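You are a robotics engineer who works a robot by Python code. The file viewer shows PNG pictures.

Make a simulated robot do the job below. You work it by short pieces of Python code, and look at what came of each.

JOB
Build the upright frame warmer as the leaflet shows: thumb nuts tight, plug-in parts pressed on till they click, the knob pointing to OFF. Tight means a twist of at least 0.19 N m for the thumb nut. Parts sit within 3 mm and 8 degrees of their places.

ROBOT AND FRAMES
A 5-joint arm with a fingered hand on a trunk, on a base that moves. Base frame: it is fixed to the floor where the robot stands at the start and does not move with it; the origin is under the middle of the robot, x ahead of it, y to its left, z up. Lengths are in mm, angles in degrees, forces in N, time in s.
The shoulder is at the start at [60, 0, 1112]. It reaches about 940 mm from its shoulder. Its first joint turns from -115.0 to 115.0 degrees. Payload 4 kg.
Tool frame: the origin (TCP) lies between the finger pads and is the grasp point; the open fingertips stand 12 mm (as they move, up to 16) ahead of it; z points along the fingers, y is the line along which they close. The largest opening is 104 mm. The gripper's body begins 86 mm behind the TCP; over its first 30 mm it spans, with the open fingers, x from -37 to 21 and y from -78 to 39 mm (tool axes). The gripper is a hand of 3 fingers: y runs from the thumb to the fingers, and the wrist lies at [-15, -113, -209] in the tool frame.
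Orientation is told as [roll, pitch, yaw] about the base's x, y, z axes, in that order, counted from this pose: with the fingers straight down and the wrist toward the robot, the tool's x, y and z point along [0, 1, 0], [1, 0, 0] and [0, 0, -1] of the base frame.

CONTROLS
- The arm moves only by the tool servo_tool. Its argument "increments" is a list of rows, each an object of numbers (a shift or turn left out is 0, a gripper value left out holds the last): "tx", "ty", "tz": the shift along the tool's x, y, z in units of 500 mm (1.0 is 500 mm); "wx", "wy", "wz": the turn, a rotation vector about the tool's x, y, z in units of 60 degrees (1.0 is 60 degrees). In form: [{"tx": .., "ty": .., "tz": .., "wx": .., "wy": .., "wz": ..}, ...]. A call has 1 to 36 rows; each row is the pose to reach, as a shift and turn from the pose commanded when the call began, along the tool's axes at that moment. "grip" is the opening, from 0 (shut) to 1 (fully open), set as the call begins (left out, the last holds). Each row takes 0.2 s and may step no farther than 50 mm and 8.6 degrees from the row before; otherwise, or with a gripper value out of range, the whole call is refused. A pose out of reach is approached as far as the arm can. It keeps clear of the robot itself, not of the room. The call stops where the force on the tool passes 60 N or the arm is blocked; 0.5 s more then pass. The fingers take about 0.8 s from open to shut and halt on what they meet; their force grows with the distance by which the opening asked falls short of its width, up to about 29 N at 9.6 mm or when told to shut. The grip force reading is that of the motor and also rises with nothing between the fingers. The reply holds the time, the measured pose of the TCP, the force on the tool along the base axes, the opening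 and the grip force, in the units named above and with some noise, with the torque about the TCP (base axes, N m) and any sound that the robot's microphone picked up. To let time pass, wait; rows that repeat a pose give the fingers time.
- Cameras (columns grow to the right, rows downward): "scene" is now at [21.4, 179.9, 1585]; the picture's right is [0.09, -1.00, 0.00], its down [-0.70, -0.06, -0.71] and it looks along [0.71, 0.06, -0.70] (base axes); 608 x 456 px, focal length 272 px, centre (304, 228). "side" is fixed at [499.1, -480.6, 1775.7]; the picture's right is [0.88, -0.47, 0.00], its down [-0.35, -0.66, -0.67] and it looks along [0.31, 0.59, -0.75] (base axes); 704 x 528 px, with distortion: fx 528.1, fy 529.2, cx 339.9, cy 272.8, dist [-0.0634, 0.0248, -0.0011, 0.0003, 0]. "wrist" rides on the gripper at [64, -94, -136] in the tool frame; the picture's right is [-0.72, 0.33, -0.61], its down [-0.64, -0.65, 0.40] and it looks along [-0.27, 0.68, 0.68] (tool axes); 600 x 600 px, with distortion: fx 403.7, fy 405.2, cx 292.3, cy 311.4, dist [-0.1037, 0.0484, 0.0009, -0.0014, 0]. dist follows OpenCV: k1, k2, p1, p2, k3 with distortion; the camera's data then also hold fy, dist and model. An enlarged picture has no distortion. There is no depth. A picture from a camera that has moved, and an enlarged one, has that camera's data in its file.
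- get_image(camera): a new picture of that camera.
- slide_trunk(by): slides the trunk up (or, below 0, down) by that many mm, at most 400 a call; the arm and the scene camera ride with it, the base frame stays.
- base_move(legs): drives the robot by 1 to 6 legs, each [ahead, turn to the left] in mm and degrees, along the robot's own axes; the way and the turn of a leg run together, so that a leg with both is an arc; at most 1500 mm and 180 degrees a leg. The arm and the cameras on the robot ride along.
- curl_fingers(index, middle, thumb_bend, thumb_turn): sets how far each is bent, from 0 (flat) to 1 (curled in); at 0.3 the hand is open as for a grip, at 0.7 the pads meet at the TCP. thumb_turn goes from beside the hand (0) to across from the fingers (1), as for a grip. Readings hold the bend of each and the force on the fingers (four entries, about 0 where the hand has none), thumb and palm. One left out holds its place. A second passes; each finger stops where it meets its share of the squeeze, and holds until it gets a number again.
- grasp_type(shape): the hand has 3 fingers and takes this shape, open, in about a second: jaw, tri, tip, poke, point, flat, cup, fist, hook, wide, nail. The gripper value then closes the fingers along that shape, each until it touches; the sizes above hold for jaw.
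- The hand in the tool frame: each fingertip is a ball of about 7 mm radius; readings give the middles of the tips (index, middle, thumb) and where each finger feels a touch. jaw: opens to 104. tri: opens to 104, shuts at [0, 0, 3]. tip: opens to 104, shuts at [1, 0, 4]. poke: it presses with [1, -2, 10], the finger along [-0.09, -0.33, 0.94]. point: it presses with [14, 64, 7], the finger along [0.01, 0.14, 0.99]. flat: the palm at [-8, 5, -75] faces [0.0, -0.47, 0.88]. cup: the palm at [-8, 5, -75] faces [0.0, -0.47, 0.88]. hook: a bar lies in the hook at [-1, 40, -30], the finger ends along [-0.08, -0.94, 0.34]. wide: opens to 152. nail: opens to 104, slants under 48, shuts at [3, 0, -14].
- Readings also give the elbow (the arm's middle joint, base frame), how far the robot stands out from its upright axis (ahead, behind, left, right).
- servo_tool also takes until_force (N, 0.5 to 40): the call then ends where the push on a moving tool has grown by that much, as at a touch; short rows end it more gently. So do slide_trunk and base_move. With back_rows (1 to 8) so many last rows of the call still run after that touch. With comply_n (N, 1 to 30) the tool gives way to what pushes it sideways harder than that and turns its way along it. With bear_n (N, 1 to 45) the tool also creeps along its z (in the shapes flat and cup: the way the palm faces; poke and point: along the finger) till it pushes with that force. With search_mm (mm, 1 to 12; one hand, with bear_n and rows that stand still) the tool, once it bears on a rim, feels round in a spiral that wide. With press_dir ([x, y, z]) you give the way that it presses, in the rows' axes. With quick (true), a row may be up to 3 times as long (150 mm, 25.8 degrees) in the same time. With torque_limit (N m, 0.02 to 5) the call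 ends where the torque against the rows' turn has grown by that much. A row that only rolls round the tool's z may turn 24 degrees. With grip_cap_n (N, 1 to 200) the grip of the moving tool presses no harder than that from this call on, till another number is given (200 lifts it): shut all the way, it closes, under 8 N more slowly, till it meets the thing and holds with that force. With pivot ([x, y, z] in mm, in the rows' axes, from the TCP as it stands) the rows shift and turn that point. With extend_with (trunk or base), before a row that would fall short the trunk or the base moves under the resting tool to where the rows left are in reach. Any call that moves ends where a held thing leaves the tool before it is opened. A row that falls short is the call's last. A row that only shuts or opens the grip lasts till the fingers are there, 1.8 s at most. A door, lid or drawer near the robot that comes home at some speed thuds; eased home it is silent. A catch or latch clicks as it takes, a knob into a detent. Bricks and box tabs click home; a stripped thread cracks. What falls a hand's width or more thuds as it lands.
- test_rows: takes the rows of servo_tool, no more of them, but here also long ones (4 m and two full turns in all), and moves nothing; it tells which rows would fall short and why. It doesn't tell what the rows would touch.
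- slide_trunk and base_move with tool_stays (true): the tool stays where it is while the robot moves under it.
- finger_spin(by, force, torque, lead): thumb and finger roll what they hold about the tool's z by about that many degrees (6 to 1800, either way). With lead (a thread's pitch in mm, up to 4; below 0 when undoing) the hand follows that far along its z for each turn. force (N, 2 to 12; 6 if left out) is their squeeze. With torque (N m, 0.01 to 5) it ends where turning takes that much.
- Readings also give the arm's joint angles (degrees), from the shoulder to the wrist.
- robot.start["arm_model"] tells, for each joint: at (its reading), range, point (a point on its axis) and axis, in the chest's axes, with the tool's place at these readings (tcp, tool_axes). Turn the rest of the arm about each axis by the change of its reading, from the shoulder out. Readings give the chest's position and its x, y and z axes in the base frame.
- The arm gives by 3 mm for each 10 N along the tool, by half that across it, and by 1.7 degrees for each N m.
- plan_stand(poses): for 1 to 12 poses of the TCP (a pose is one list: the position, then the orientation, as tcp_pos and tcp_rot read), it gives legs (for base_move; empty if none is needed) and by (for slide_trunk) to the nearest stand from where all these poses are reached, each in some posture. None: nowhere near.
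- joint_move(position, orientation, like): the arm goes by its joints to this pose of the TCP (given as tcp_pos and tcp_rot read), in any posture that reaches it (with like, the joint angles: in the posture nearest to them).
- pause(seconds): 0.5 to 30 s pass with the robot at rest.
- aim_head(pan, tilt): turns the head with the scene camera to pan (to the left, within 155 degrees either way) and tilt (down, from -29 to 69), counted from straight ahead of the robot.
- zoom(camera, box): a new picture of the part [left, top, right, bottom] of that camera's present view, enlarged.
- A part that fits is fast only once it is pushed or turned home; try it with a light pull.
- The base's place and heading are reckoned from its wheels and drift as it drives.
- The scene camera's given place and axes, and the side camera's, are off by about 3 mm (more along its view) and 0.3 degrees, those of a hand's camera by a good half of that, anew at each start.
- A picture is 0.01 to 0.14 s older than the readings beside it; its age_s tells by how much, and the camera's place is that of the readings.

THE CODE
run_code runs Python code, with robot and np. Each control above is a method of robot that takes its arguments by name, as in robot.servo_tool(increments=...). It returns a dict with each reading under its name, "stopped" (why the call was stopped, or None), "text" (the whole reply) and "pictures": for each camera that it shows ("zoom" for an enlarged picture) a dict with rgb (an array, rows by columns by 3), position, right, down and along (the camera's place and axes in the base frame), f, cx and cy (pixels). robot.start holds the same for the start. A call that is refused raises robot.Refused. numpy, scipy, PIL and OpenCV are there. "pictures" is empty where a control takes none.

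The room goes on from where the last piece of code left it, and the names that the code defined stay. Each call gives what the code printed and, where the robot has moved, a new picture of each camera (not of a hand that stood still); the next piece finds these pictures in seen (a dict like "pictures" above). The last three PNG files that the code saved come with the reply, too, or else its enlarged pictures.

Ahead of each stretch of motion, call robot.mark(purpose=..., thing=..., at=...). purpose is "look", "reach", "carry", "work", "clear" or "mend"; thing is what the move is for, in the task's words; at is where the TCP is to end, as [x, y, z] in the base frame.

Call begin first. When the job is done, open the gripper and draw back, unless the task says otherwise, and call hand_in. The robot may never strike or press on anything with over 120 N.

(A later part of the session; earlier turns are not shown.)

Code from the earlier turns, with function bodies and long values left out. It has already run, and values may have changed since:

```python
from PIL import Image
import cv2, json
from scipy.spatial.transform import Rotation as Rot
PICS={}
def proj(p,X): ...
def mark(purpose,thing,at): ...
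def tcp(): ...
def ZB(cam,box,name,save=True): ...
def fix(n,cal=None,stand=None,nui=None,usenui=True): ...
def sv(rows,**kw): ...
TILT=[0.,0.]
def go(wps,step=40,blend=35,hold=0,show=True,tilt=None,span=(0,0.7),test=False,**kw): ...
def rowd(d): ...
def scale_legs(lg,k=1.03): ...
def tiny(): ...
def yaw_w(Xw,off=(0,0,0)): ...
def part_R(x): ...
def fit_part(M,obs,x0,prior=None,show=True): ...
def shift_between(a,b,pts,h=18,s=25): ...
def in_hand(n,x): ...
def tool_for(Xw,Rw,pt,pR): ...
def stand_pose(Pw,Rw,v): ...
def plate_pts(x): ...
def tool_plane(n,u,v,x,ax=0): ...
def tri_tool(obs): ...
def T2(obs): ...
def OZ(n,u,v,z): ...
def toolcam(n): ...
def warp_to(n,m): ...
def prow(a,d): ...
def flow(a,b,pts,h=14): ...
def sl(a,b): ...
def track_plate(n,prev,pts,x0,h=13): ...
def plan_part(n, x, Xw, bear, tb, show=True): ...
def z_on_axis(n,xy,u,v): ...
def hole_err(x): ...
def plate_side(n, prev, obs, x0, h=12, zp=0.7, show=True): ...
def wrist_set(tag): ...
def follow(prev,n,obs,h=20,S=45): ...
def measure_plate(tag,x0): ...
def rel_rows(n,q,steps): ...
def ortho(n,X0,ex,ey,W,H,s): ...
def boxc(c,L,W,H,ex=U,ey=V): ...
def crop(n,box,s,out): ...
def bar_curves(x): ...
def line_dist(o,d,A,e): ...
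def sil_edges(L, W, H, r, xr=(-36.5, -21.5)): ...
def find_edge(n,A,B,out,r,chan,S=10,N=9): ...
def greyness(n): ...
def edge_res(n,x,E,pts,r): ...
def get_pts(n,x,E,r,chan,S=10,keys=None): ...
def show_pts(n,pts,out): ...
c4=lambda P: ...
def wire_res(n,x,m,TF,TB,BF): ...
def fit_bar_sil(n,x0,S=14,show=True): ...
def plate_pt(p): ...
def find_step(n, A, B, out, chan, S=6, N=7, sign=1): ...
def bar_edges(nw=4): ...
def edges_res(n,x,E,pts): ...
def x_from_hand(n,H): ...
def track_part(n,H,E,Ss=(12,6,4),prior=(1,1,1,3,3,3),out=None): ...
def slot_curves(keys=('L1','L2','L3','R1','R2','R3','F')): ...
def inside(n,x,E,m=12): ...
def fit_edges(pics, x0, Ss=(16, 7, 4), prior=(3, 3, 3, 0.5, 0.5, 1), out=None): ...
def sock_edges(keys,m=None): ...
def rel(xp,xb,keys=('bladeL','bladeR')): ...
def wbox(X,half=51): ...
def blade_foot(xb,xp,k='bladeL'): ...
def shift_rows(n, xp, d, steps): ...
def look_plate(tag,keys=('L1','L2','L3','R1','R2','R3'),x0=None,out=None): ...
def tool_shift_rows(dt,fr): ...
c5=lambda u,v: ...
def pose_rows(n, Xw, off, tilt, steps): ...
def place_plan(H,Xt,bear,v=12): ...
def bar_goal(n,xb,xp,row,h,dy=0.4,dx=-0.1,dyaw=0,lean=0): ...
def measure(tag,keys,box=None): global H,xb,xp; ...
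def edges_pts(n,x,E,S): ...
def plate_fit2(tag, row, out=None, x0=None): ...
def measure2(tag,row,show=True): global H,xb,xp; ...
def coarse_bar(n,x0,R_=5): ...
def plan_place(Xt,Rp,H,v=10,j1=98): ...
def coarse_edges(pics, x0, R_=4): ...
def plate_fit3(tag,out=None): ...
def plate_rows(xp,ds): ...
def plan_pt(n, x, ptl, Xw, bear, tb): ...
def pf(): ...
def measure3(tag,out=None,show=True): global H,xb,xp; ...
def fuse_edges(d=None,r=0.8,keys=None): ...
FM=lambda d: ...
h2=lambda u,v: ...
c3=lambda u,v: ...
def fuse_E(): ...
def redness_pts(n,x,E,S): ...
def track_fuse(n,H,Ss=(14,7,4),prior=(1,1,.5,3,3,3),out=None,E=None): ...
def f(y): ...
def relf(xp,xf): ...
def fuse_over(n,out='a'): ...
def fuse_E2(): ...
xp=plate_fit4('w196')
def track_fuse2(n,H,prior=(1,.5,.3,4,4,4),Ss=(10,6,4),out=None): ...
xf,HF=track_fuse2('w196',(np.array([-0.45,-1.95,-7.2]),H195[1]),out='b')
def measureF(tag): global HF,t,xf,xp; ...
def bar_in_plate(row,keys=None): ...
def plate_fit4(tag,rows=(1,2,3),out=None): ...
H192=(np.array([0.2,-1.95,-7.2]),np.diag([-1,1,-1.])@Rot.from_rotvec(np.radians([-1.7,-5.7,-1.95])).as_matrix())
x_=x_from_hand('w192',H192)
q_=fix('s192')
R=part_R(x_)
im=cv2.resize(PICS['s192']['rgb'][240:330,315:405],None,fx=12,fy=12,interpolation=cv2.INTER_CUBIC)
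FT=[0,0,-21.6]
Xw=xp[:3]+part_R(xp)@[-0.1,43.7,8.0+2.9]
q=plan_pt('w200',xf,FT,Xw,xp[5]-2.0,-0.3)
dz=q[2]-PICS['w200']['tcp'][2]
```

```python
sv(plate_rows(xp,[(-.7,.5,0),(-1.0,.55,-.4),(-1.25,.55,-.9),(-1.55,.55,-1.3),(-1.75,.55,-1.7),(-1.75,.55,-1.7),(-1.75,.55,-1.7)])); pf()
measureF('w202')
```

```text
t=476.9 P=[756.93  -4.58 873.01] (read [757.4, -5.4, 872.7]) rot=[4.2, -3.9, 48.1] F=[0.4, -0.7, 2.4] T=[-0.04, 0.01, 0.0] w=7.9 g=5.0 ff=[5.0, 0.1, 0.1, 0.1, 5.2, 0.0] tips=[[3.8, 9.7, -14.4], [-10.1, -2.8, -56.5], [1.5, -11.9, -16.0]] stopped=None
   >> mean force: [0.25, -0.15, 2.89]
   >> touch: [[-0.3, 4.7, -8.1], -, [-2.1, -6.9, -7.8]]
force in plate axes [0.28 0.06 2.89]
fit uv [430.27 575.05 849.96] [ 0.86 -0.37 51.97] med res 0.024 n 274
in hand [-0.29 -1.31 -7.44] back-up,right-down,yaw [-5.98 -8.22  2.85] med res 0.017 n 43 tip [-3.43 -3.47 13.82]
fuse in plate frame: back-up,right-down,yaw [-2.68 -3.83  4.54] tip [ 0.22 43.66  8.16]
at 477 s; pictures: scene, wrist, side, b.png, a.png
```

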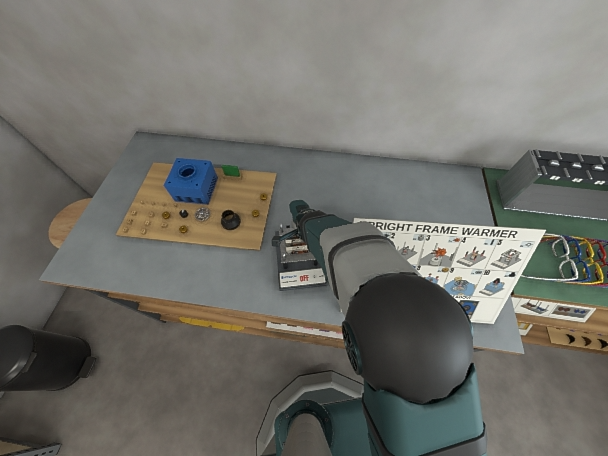

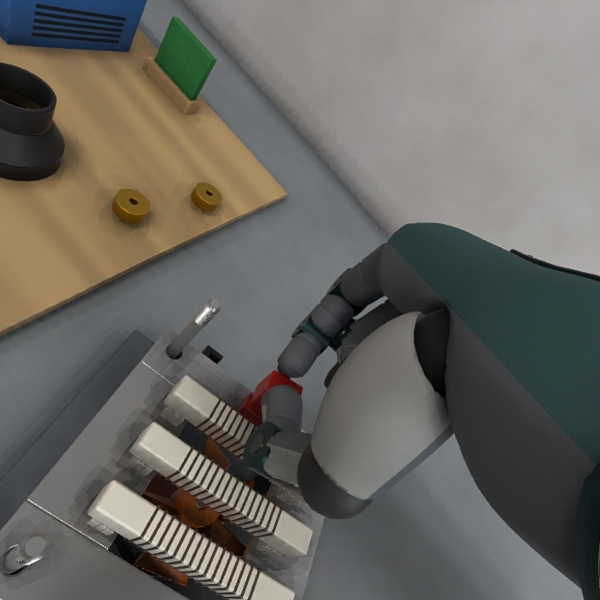

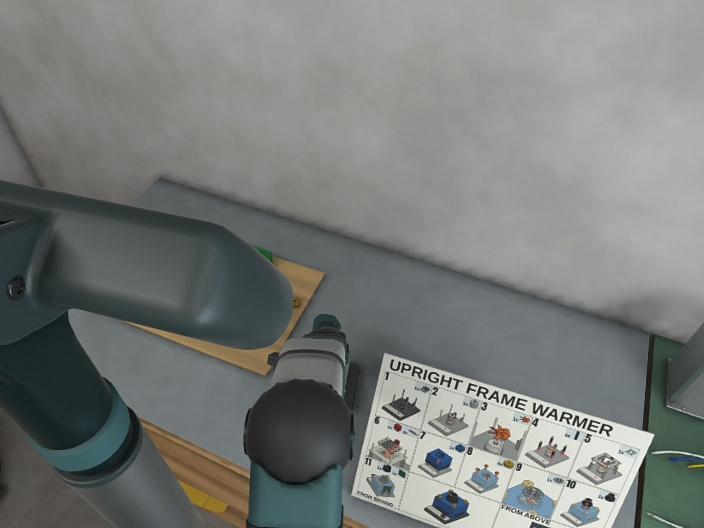

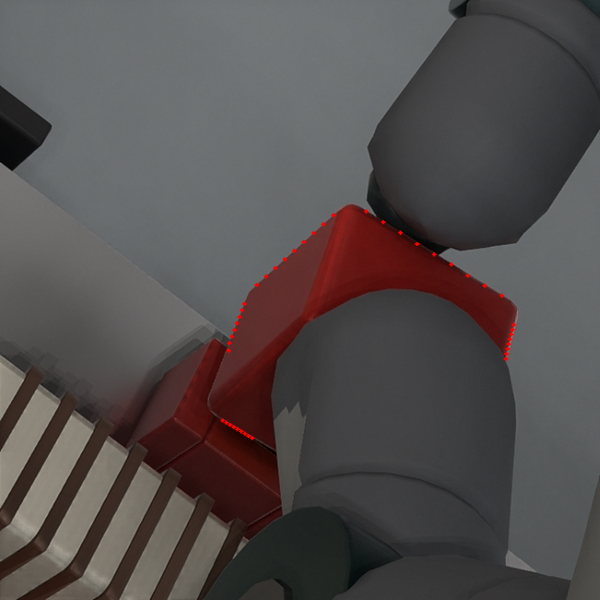

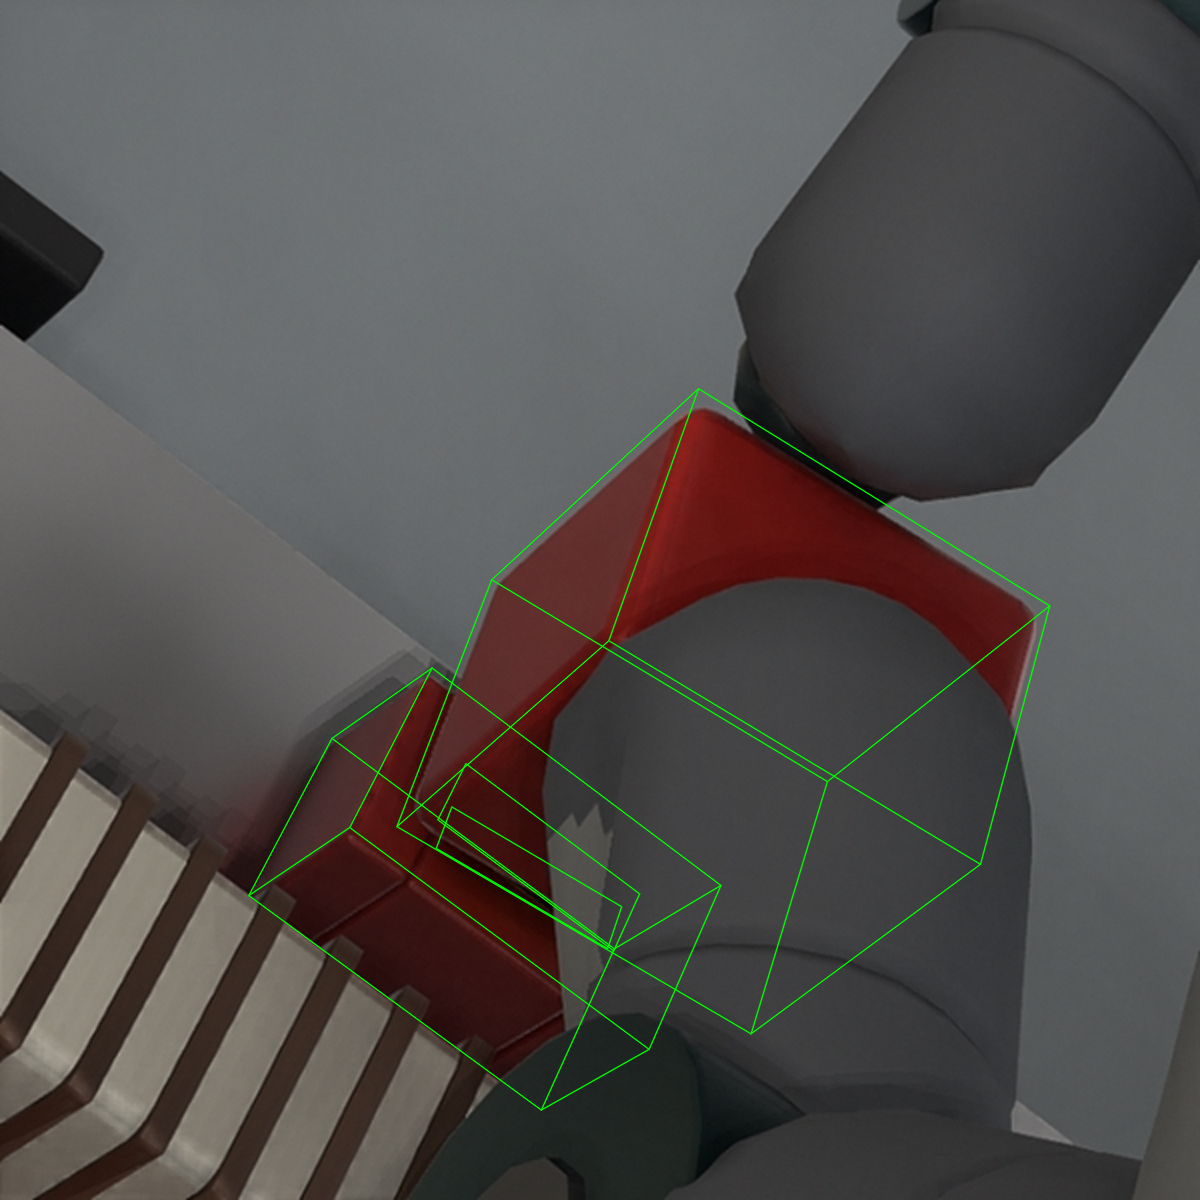

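```python
FT=[0,0,-22.0]
Xw=xp[:3]+part_R(xp)@[-0.1,43.85,7.6+2.7]
q=plan_pt('w202',xf,FT,Xw,xp[5]+1.5,0.0)
dz=q[2]-PICS['w202']['tcp'][2]
sv(rel_rows('w202',q,[(a,dz*(b-a)) for a,b in ((0,.7),(.4,1),(1,1),(1,1),(1,1),(1,1),(1,1))]),grip=0,grip_cap_n=9); TILT[:]=q[3:]; pf()
measureF('w203')
```

```text
tcp [757.1  -5.  875.7] shift [ 0.2 -0.5  2.7] roll,pitch [ 6.9  -5.83] part right-down -1.49
t=478.4 P=[757.68  -5.49 875.61] (read [757.6, -5.7, 876.6]) rot=[7.0, -5.5, 44.8] F=[0.6, 0.2, 0.3] T=[-0.01, -0.02, -0.01] w=6.4 g=8.7 ff=[7.2, 0.0, 0.0, 0.1, 7.2, 0.0] tips=[[3.5, 8.9, -13.0], [-8.7, -3.5, -58.4], [2.1, -12.7, -14.9]] stopped=None
   >> mean force: [0.03, -0.16, 0.0]
   >> touch: [[-1.1, 3.9, -7.9], -, [-2.0, -8.3, -7.9]]
force in plate axes [ 0.13 -0.1   0.  ]
fit uv [431.09 575.61 850.58] [ 0.82 -0.43 51.85] med res 0.019 n 273
in hand [-0.24 -2.02 -6.49] back-up,right-down,yaw [-2.05 -9.39  2.4 ] med res 0.01 n 45 tip [-3.84 -2.73 15.2 ]
fuse in plate frame: back-up,right-down,yaw [ 2.71 -2.34  0.8 ] tip [-0.13 44.28  8.66]
at 478 s; pictures: scene, wrist, side, b.png, a.png
```

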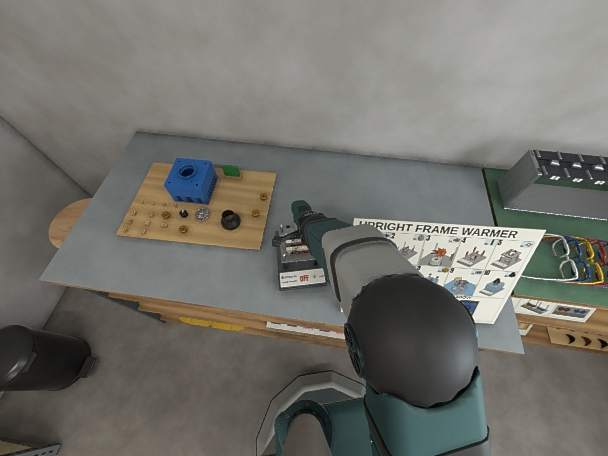

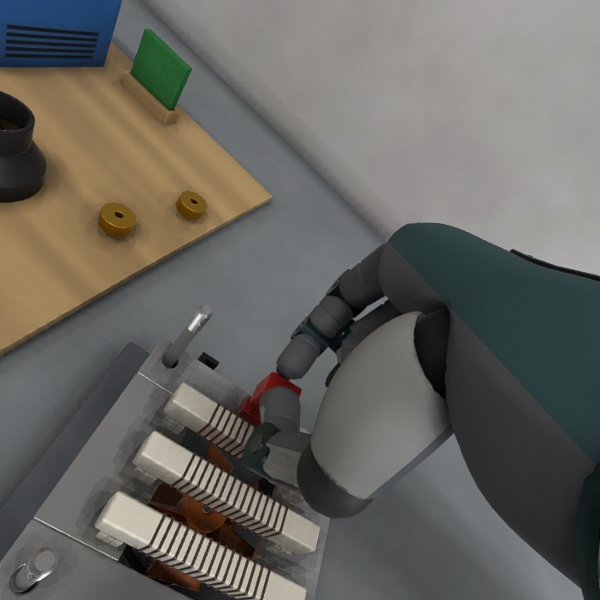

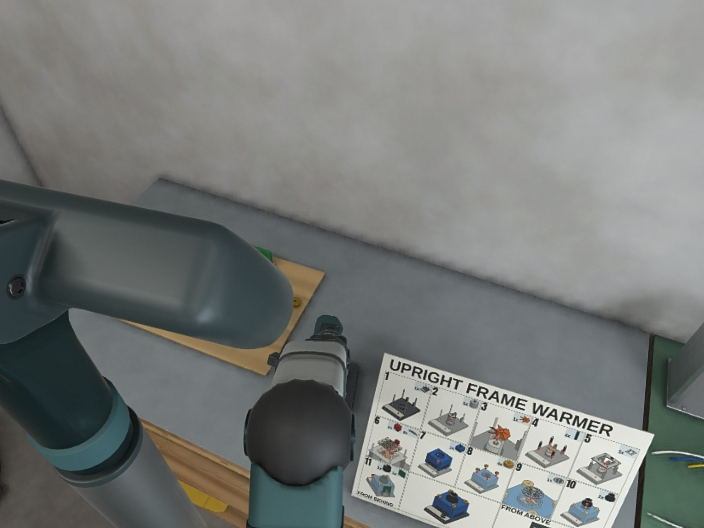

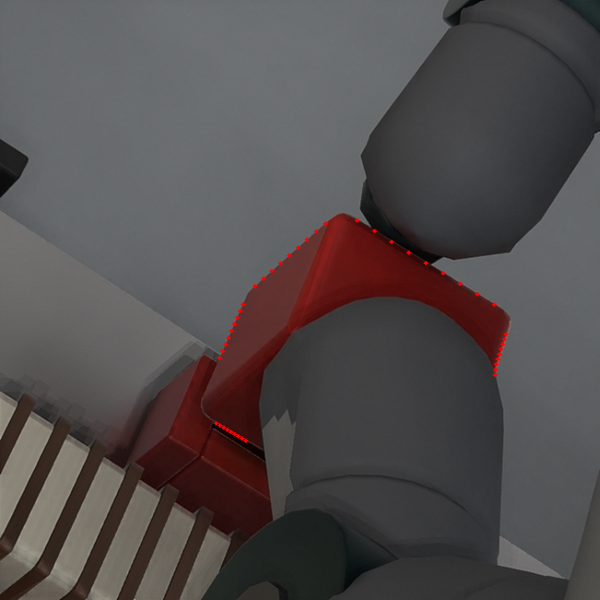

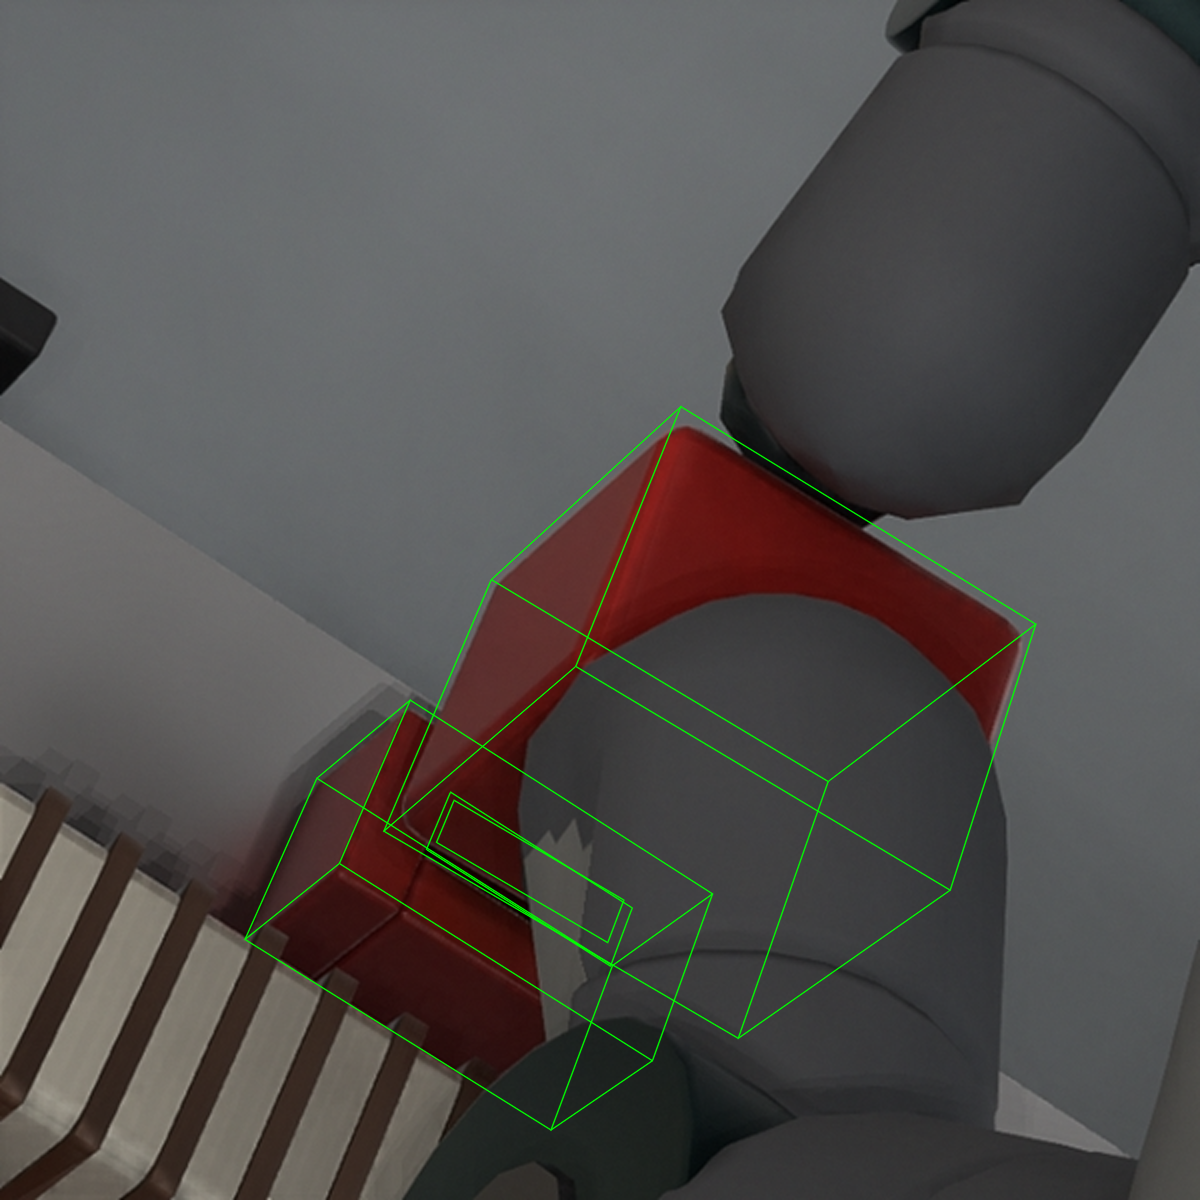

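```python
sv(plate_rows(xp,[(0,-.35,-.4),(0,-.4,-1.1),(0,-.5,-1.7),(0,-.6,-2.2),(0,-.5,-2.8),(0,-.5,-2.8),(0,-.5,-2.8)])); pf()
measureF('w204')
```

```text
t=479.9 P=[758.06  -4.67 873.67] (read [757.6, -5.3, 874.0]) rot=[7.0, -5.5, 44.8] F=[-0.6, 0.6, 0.7] T=[0.0, 0.0, -0.01] w=6.4 g=9.1 ff=[7.2, 0.0, 0.0, 0.0, 7.2, 0.0] tips=[[3.5, 8.9, -13.0], [-8.7, -3.5, -58.4], [2.1, -12.7, -14.9]] stopped=None
   >> mean force: [0.32, 0.43, 0.12]
   >> touch: [[-1.0, 3.9, -8.5], -, [-2.5, -7.6, -8.7]]
force in plate axes [-0.06  0.53  0.12]
fit uv [430.67 576.31 851.11] [ 0.79 -0.41 51.81] med res 0.02 n 273
in hand [-0.24 -2.02 -6.45] back-up,right-down,yaw [-1.92 -9.92  2.51] med res 0.012 n 43 tip [-4.04 -2.67 15.2 ]
fuse in plate frame: back-up,right-down,yaw [ 2.86 -2.88  0.88] tip [-0.02 44.38  6.19]
at 480 s; pictures: scene, wrist, side, b.png, a.png
```

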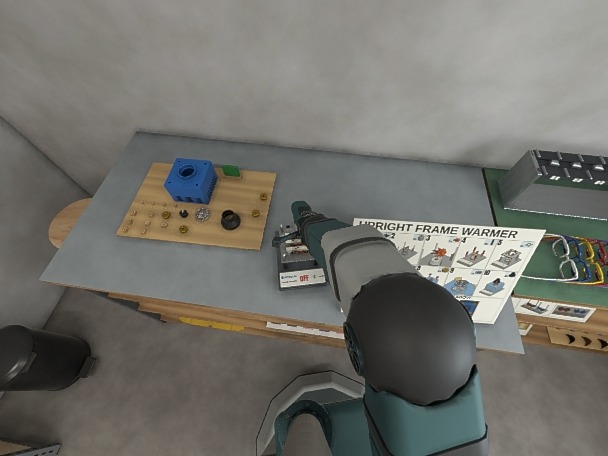

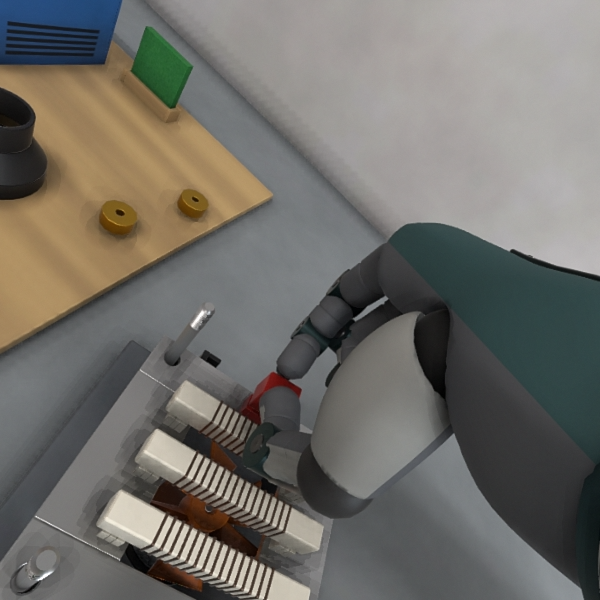

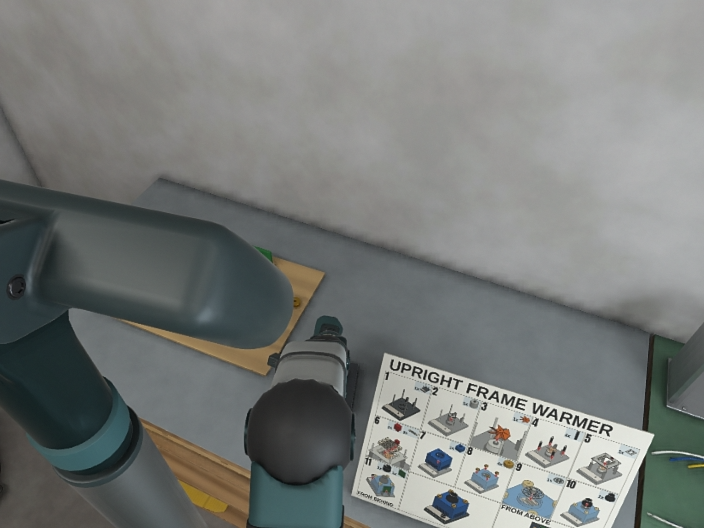

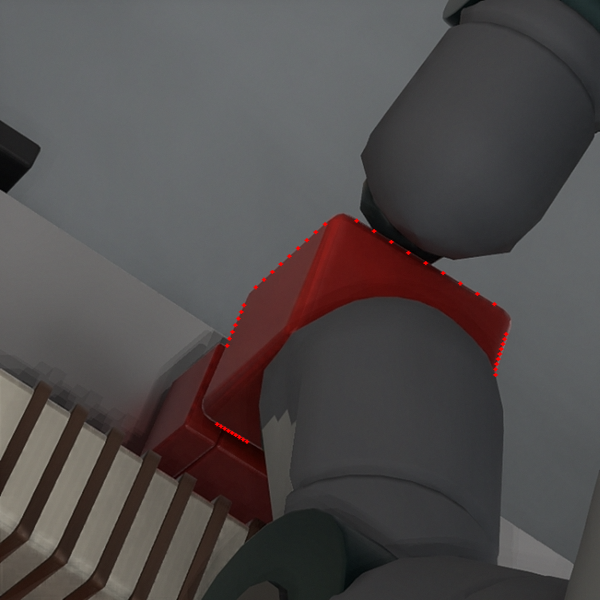

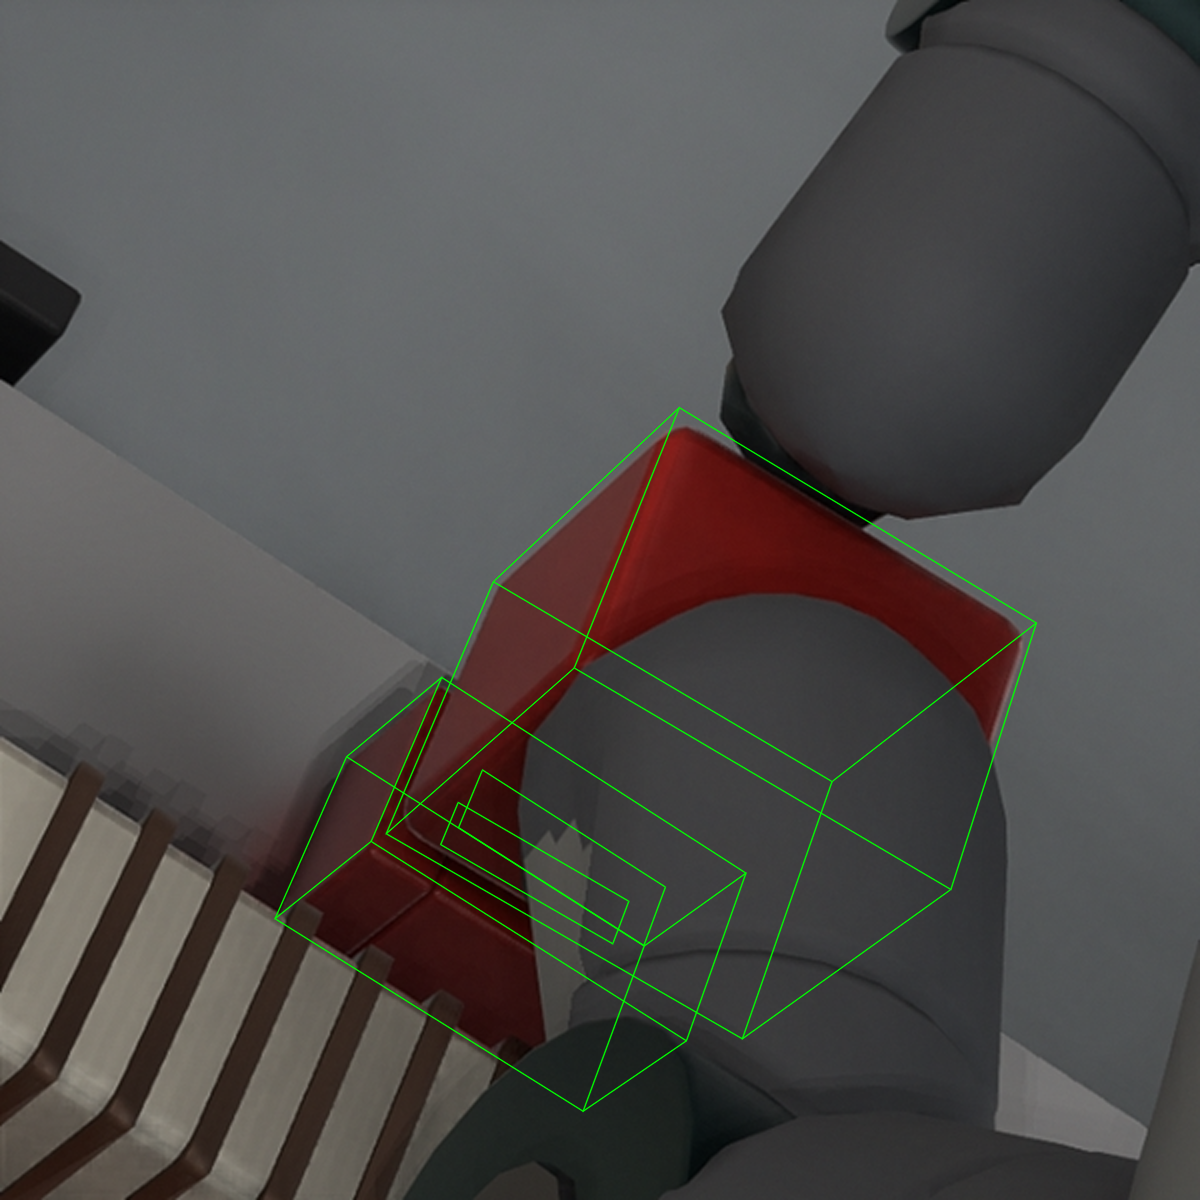

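```python
Xw=xp[:3]+part_R(xp)@[0.5,44.35,1.8]
q=plan_pt('w204',xf,FT,Xw,xf[5]-0.3,0.3)
sv(rel_rows('w204',q,[(.25,0),(.5,0),(.75,0),(1,0),(1,-1.2),(1,-2.4),(1,-3.6),(1,-4.2)]),until_force=10); TILT[:]=q[3:]
measureF('w205')
```

```text
tcp [759.1  -4.4 869.2] shift [ 1.1  0.3 -4.5] roll,pitch [ 6.73 -2.14] part right-down -3.25
t=481.7 P=[758.58  -4.67 867.42] (read [759.0, -4.4, 867.3]) rot=[6.8, -2.5, 44.5] F=[-0.9, -1.1, 5.7] T=[0.02, 0.04, 0.0] w=6.8 g=9.0 ff=[9.0, 0.0, 0.0, 0.0, 11.1, 0.0] tips=[[3.1, 9.9, -13.3], [-8.7, -3.5, -58.4], [2.1, -12.7, -14.9]] stopped=None
   >> touch: [[-0.5, 4.9, -8.4], -, [-1.3, -8.2, -8.5]]
   >> heard: snap
fit uv [430.07 575.45 850.89] [ 0.81 -0.38 51.96] med res 0.023 n 267
in hand [-0.32 -1.84 -6.74] back-up,right-down,yaw [-3.4  -6.76  2.28] med res 0.011 n 43 tip [-2.93 -3.09 15.07]
fuse in plate frame: back-up,right-down,yaw [-1.39  0.27  0.41] tip [ 0.1  44.19  0.47]
at 482 s; pictures: scene, wrist, side, b.png, a.png
```

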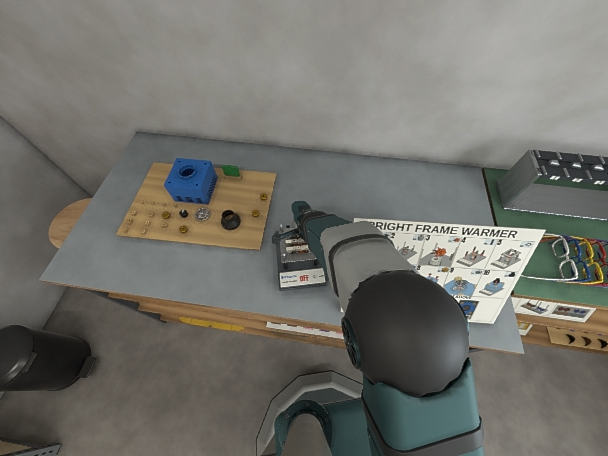

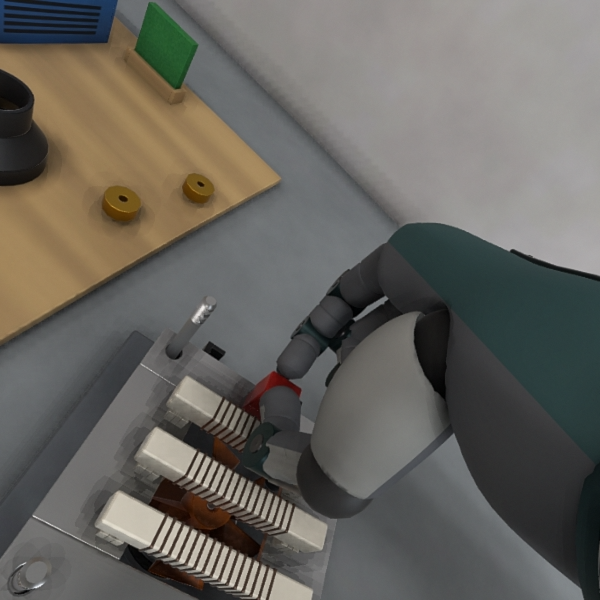

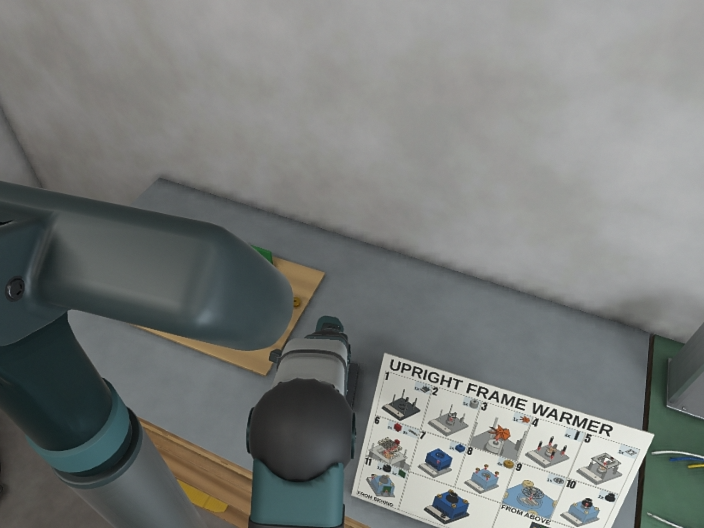

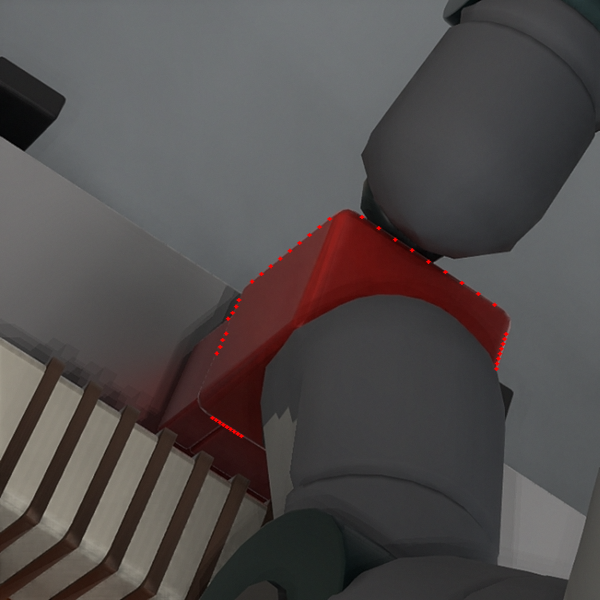

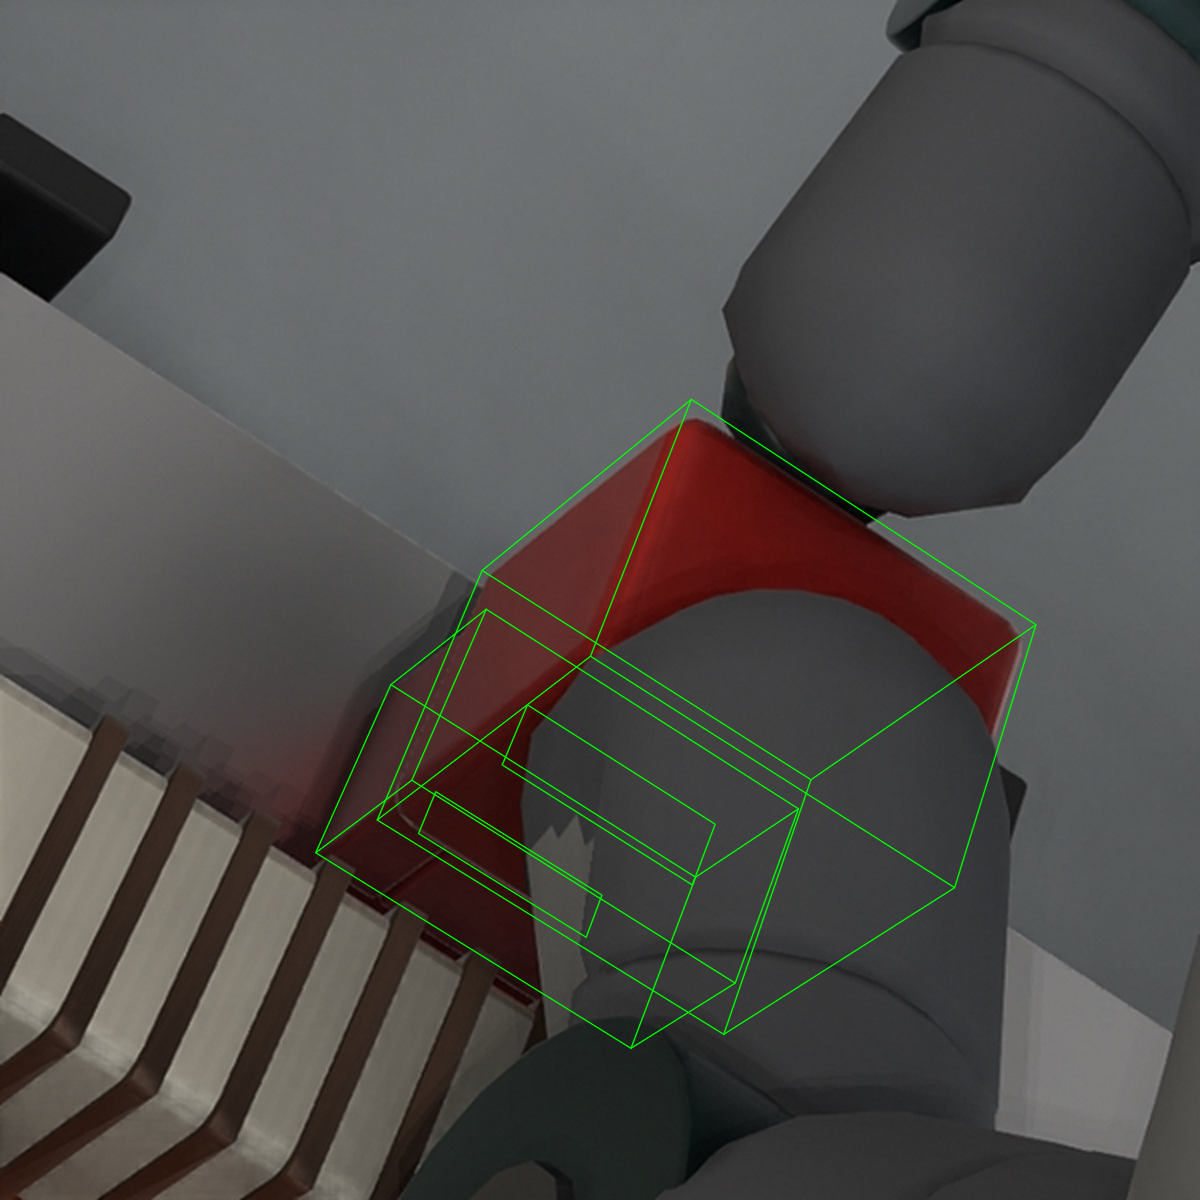

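```python
sv([rowd(np.array([0,0,d])) for d in (2,3.5,4.4,4.4,4.4)]); pf()
measureF('w206'); tiny()
```

```text
t=482.8 P=[758.18  -4.36 868.62] (read [757.9, -5.3, 868.9]) rot=[6.7, -2.4, 44.5] F=[-0.6, -0.8, -0.9] T=[0.0, -0.05, 0.02] w=6.3 g=9.1 ff=[7.2, 0.0, 0.0, 0.0, 7.7, 0.0] tips=[[3.9, 9.1, -12.6], [-8.7, -3.5, -58.4], [2.1, -12.7, -14.9]] stopped=None
   >> mean force: [-0.15, 0.5, -1.28]
   >> touch: [[-0.4, 4.1, -7.8], -, [-2.3, -8.1, -8.7]]
force in plate axes [-0.45  0.26 -1.28]
fit uv [429.61 575.31 851.82] [ 0.81 -0.43 52.06] med res 0.022 n 269
in hand [-0.22 -1.91 -6.52] back-up,right-down,yaw [-3.02 -6.69  2.2 ] med res 0.012 n 43 tip [-2.8  -3.01 15.3 ]
fuse in plate frame: back-up,right-down,yaw [-1.33  0.34  0.29] tip [ 0.02 44.18  0.53]
at 483 s; pictures: scene, wrist, side, b.png, a.png, t.png
```

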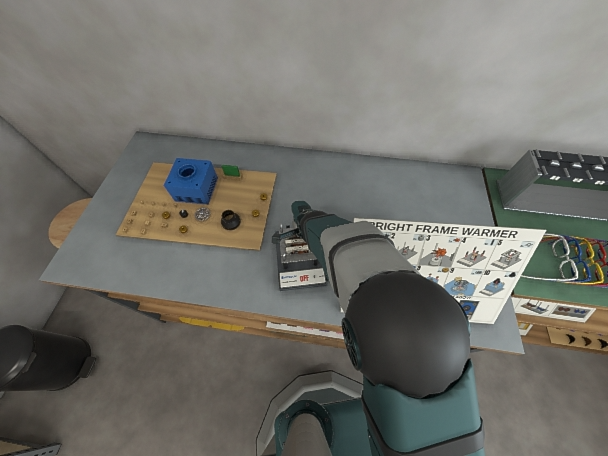

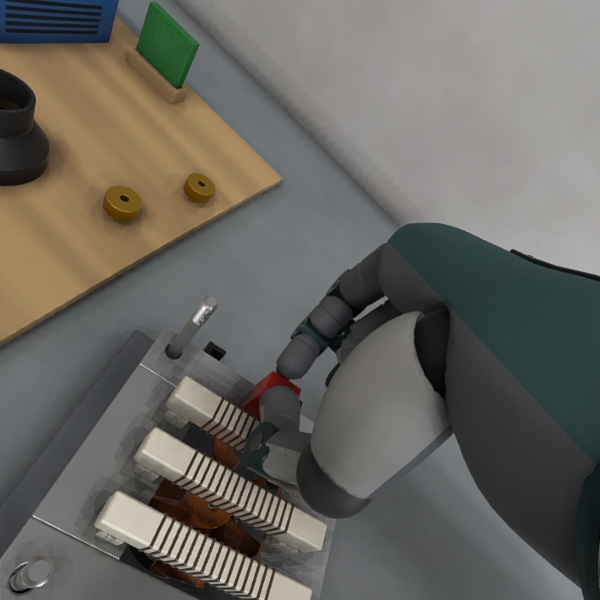

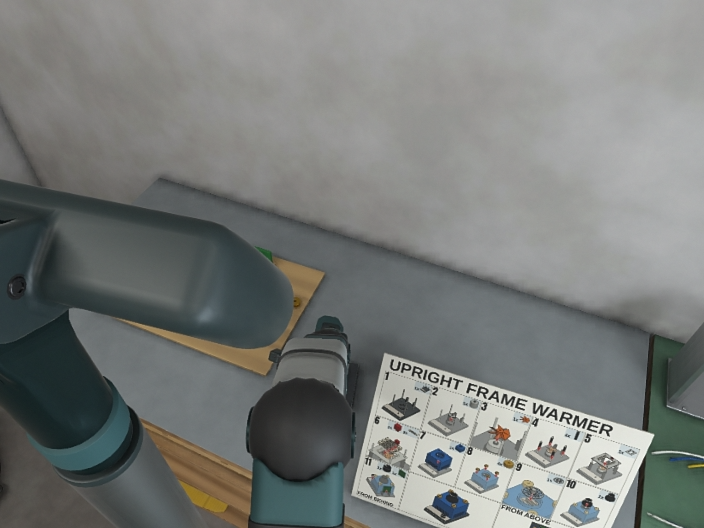

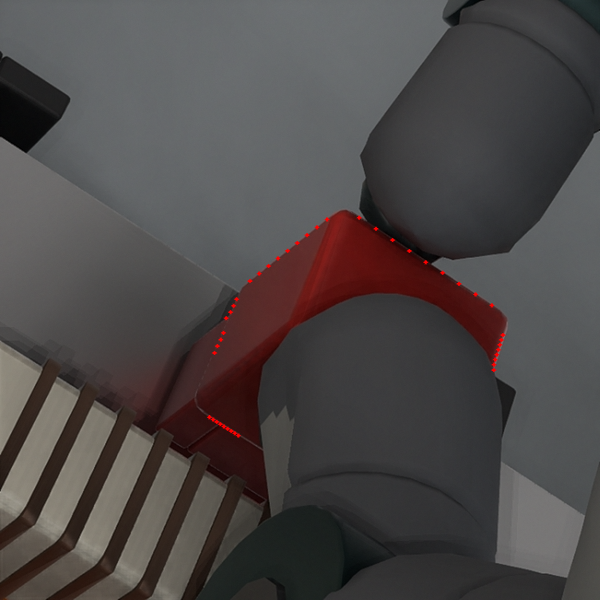

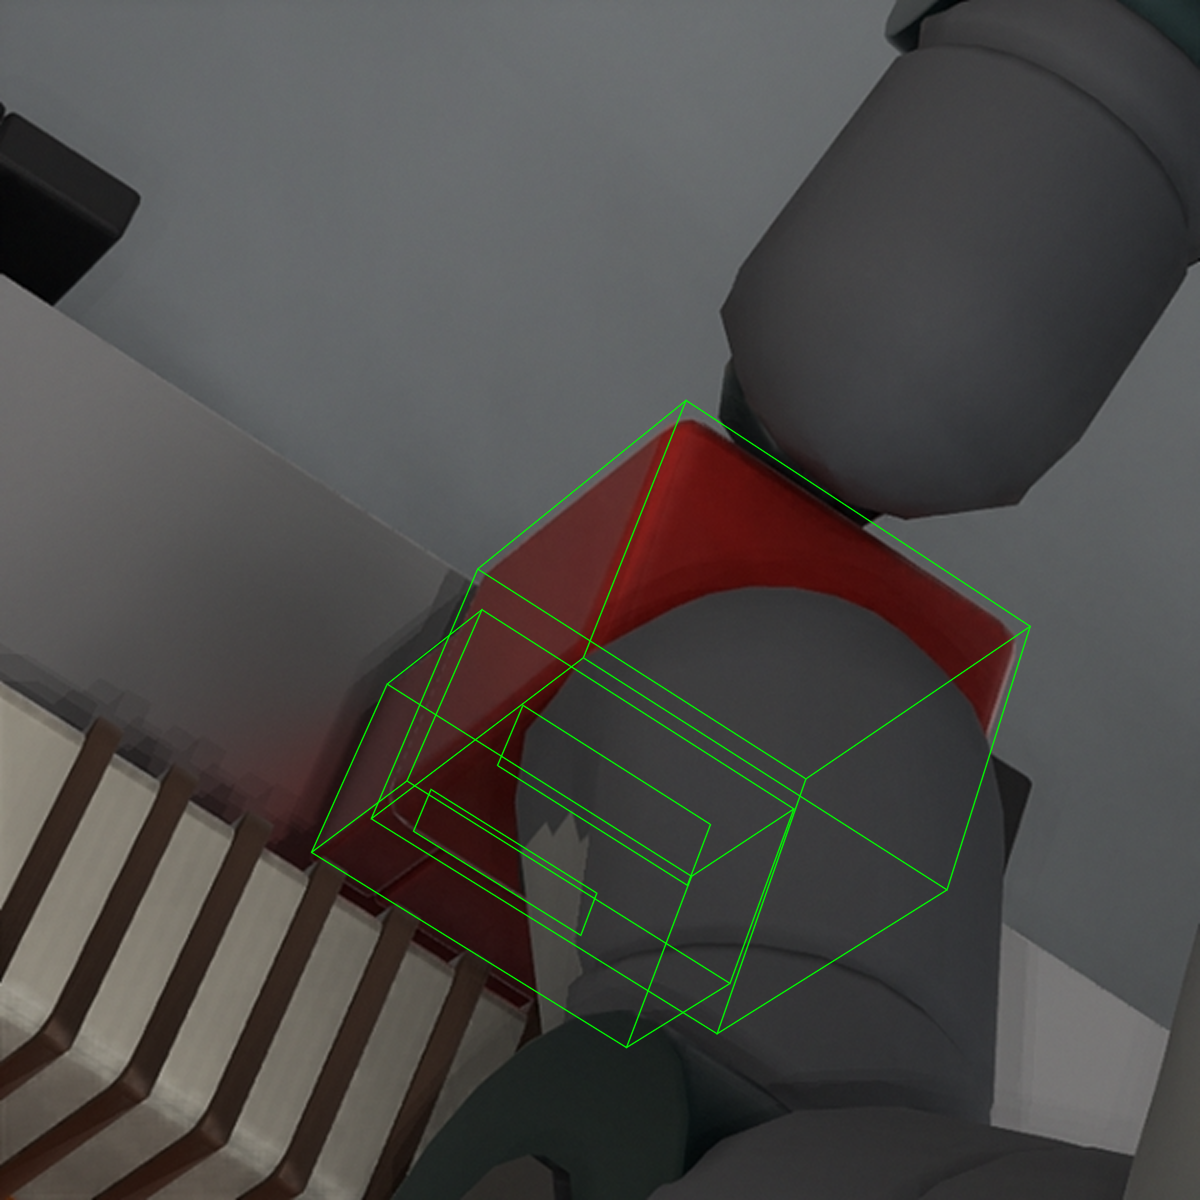

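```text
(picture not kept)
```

```python
mark('clear','fuse',tcp()+[0,0,55])
go([tcp()+[0,0,5],tcp()+[0,0,62]],step=14,blend=5,tilt=[0,0],span=(0.3,1),grip=0.14)
ZB('wrist',[60,300,340,580],'w207v')
for n,p in PICS.items():
    s_=p.get('st',{})
    if s_.get('shape')=='wide' and p.get('cam')!='scene': print(n,s_['gripper_width'],s_['grip_force'],s_['fingertips'],s_.get('touch'))
```

```text
t=484.4 P=[758.76  -5.93 930.41] (read [758.6, -4.3, 929.4]) rot=[0.0, -0.3, 53.5] F=[0.1, -1.0, 0.6] T=[0.02, 0.01, 0.0] w=14.1 g=0.0 ff=[0.1, 0.1, 0.1, 0.0, 0.0, 0.0] tips=[[3.7, 15.1, -12.9], [-7.9, -4.1, -47.8], [2.0, -15.0, -15.4]] stopped=None
   err [ 0.57 -1.57 -0.21]
w88 121.7 0.0 [[5.8, 67.3, -1.5], [-10.6, 67.4, -0.9], [-0.1, -67.4, -2.7]] [[-0.8, 10.5, -7.5], None, [0.5, -13.1, -6.6]]
s88 121.7 0.0 [[5.8, 67.3, -1.5], [-10.6, 67.4, -0.9], [-0.1, -67.4, -2.7]] [[-0.8, 10.5, -7.5], None, [0.5, -13.1, -6.6]]
w89 121.7 0.1 [[5.8, 67.3, -1.5], [-10.6, 67.4, -0.9], [-0.1, -67.4, -2.7]] [[-0.8, 10.5, -7.5], None, [0.5, -13.1, -6.6]]
w90 97.9 10.1 [[5.2, 43.4, 5.7], [-10.8, 59.4, 3.1], [0.7, -51.8, 4.1]] [None, [-10.7, 58.5, 6.9], [1.4, -45.4, 0.0]]
s90 97.9 10.1 [[5.2, 43.4, 5.7], [-10.8, 59.4, 3.1], [0.7, -51.8, 4.1]] [None, [-10.7, 58.5, 6.9], [1.4, -45.4, 0.0]]
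w91 97.9 10.1 [[5.2, 43.4, 5.7], [-10.8, 59.4, 3.1], [0.7, -51.8, 4.1]] [None, [-10.7, 58.5, 6.9], [1.4, -45.4, 0.0]]
w92 90.9 16.1 [[5.6, 38.1, 5.6], [-11.1, 54.8, 3.8], [1.3, -31.2, 5.3]] [None, [-7.9, 57.7, 10.8], None]
s92 90.9 16.1 [[5.6, 38.1, 5.6], [-11.1, 54.8, 3.8], [1.3, -31.2, 5.3]] [None, [-7.9, 57.7, 10.8], None]
at 484 s; pictures: scene, wrist, side, w207v.png
```

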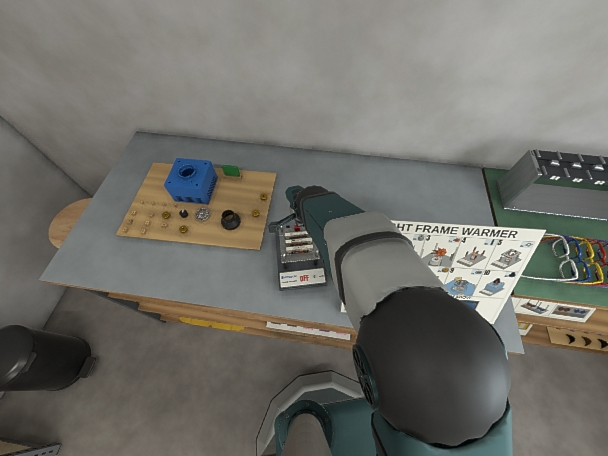

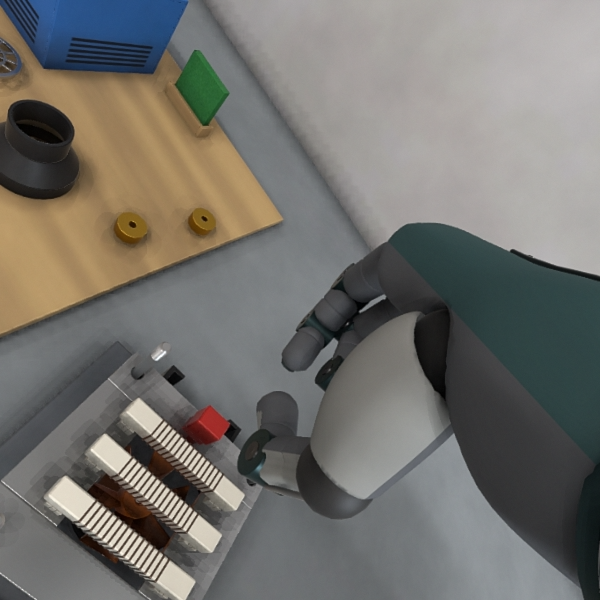

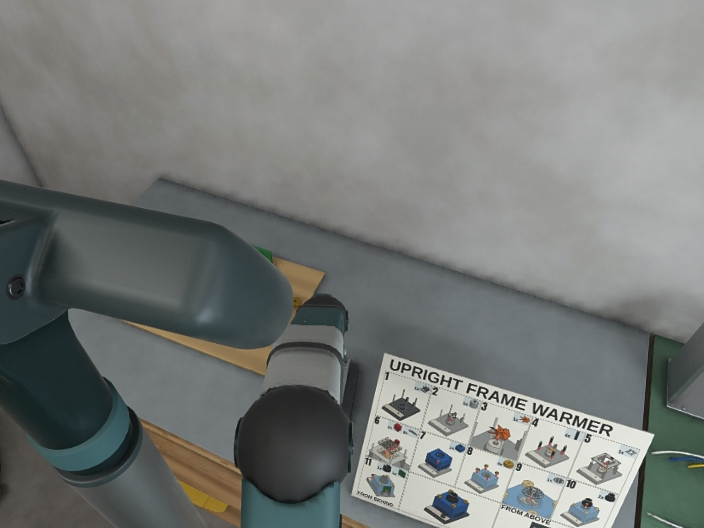

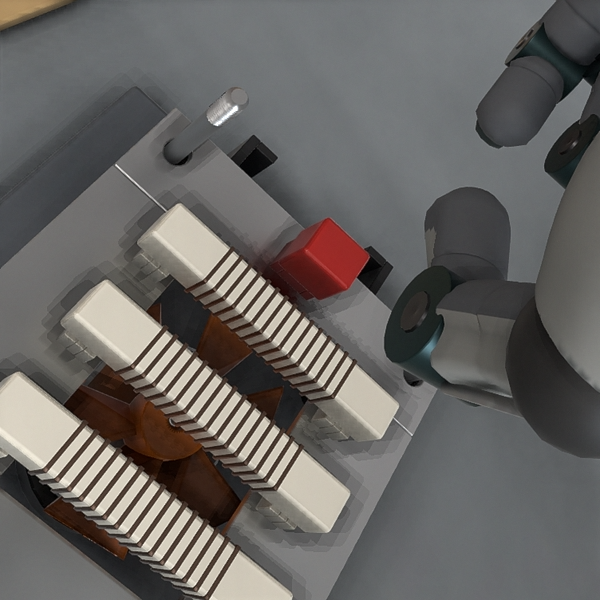

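```python
ZB('side',[410,425,530,515],'leaf7'); ZB('side',[155,215,275,305],'sHous'); Image.fromarray(PICS['s88']['rgb']).save('s88.png')
```

```text
at 484 s; pictures: leaf7.png, sHous.png, s88.png
```

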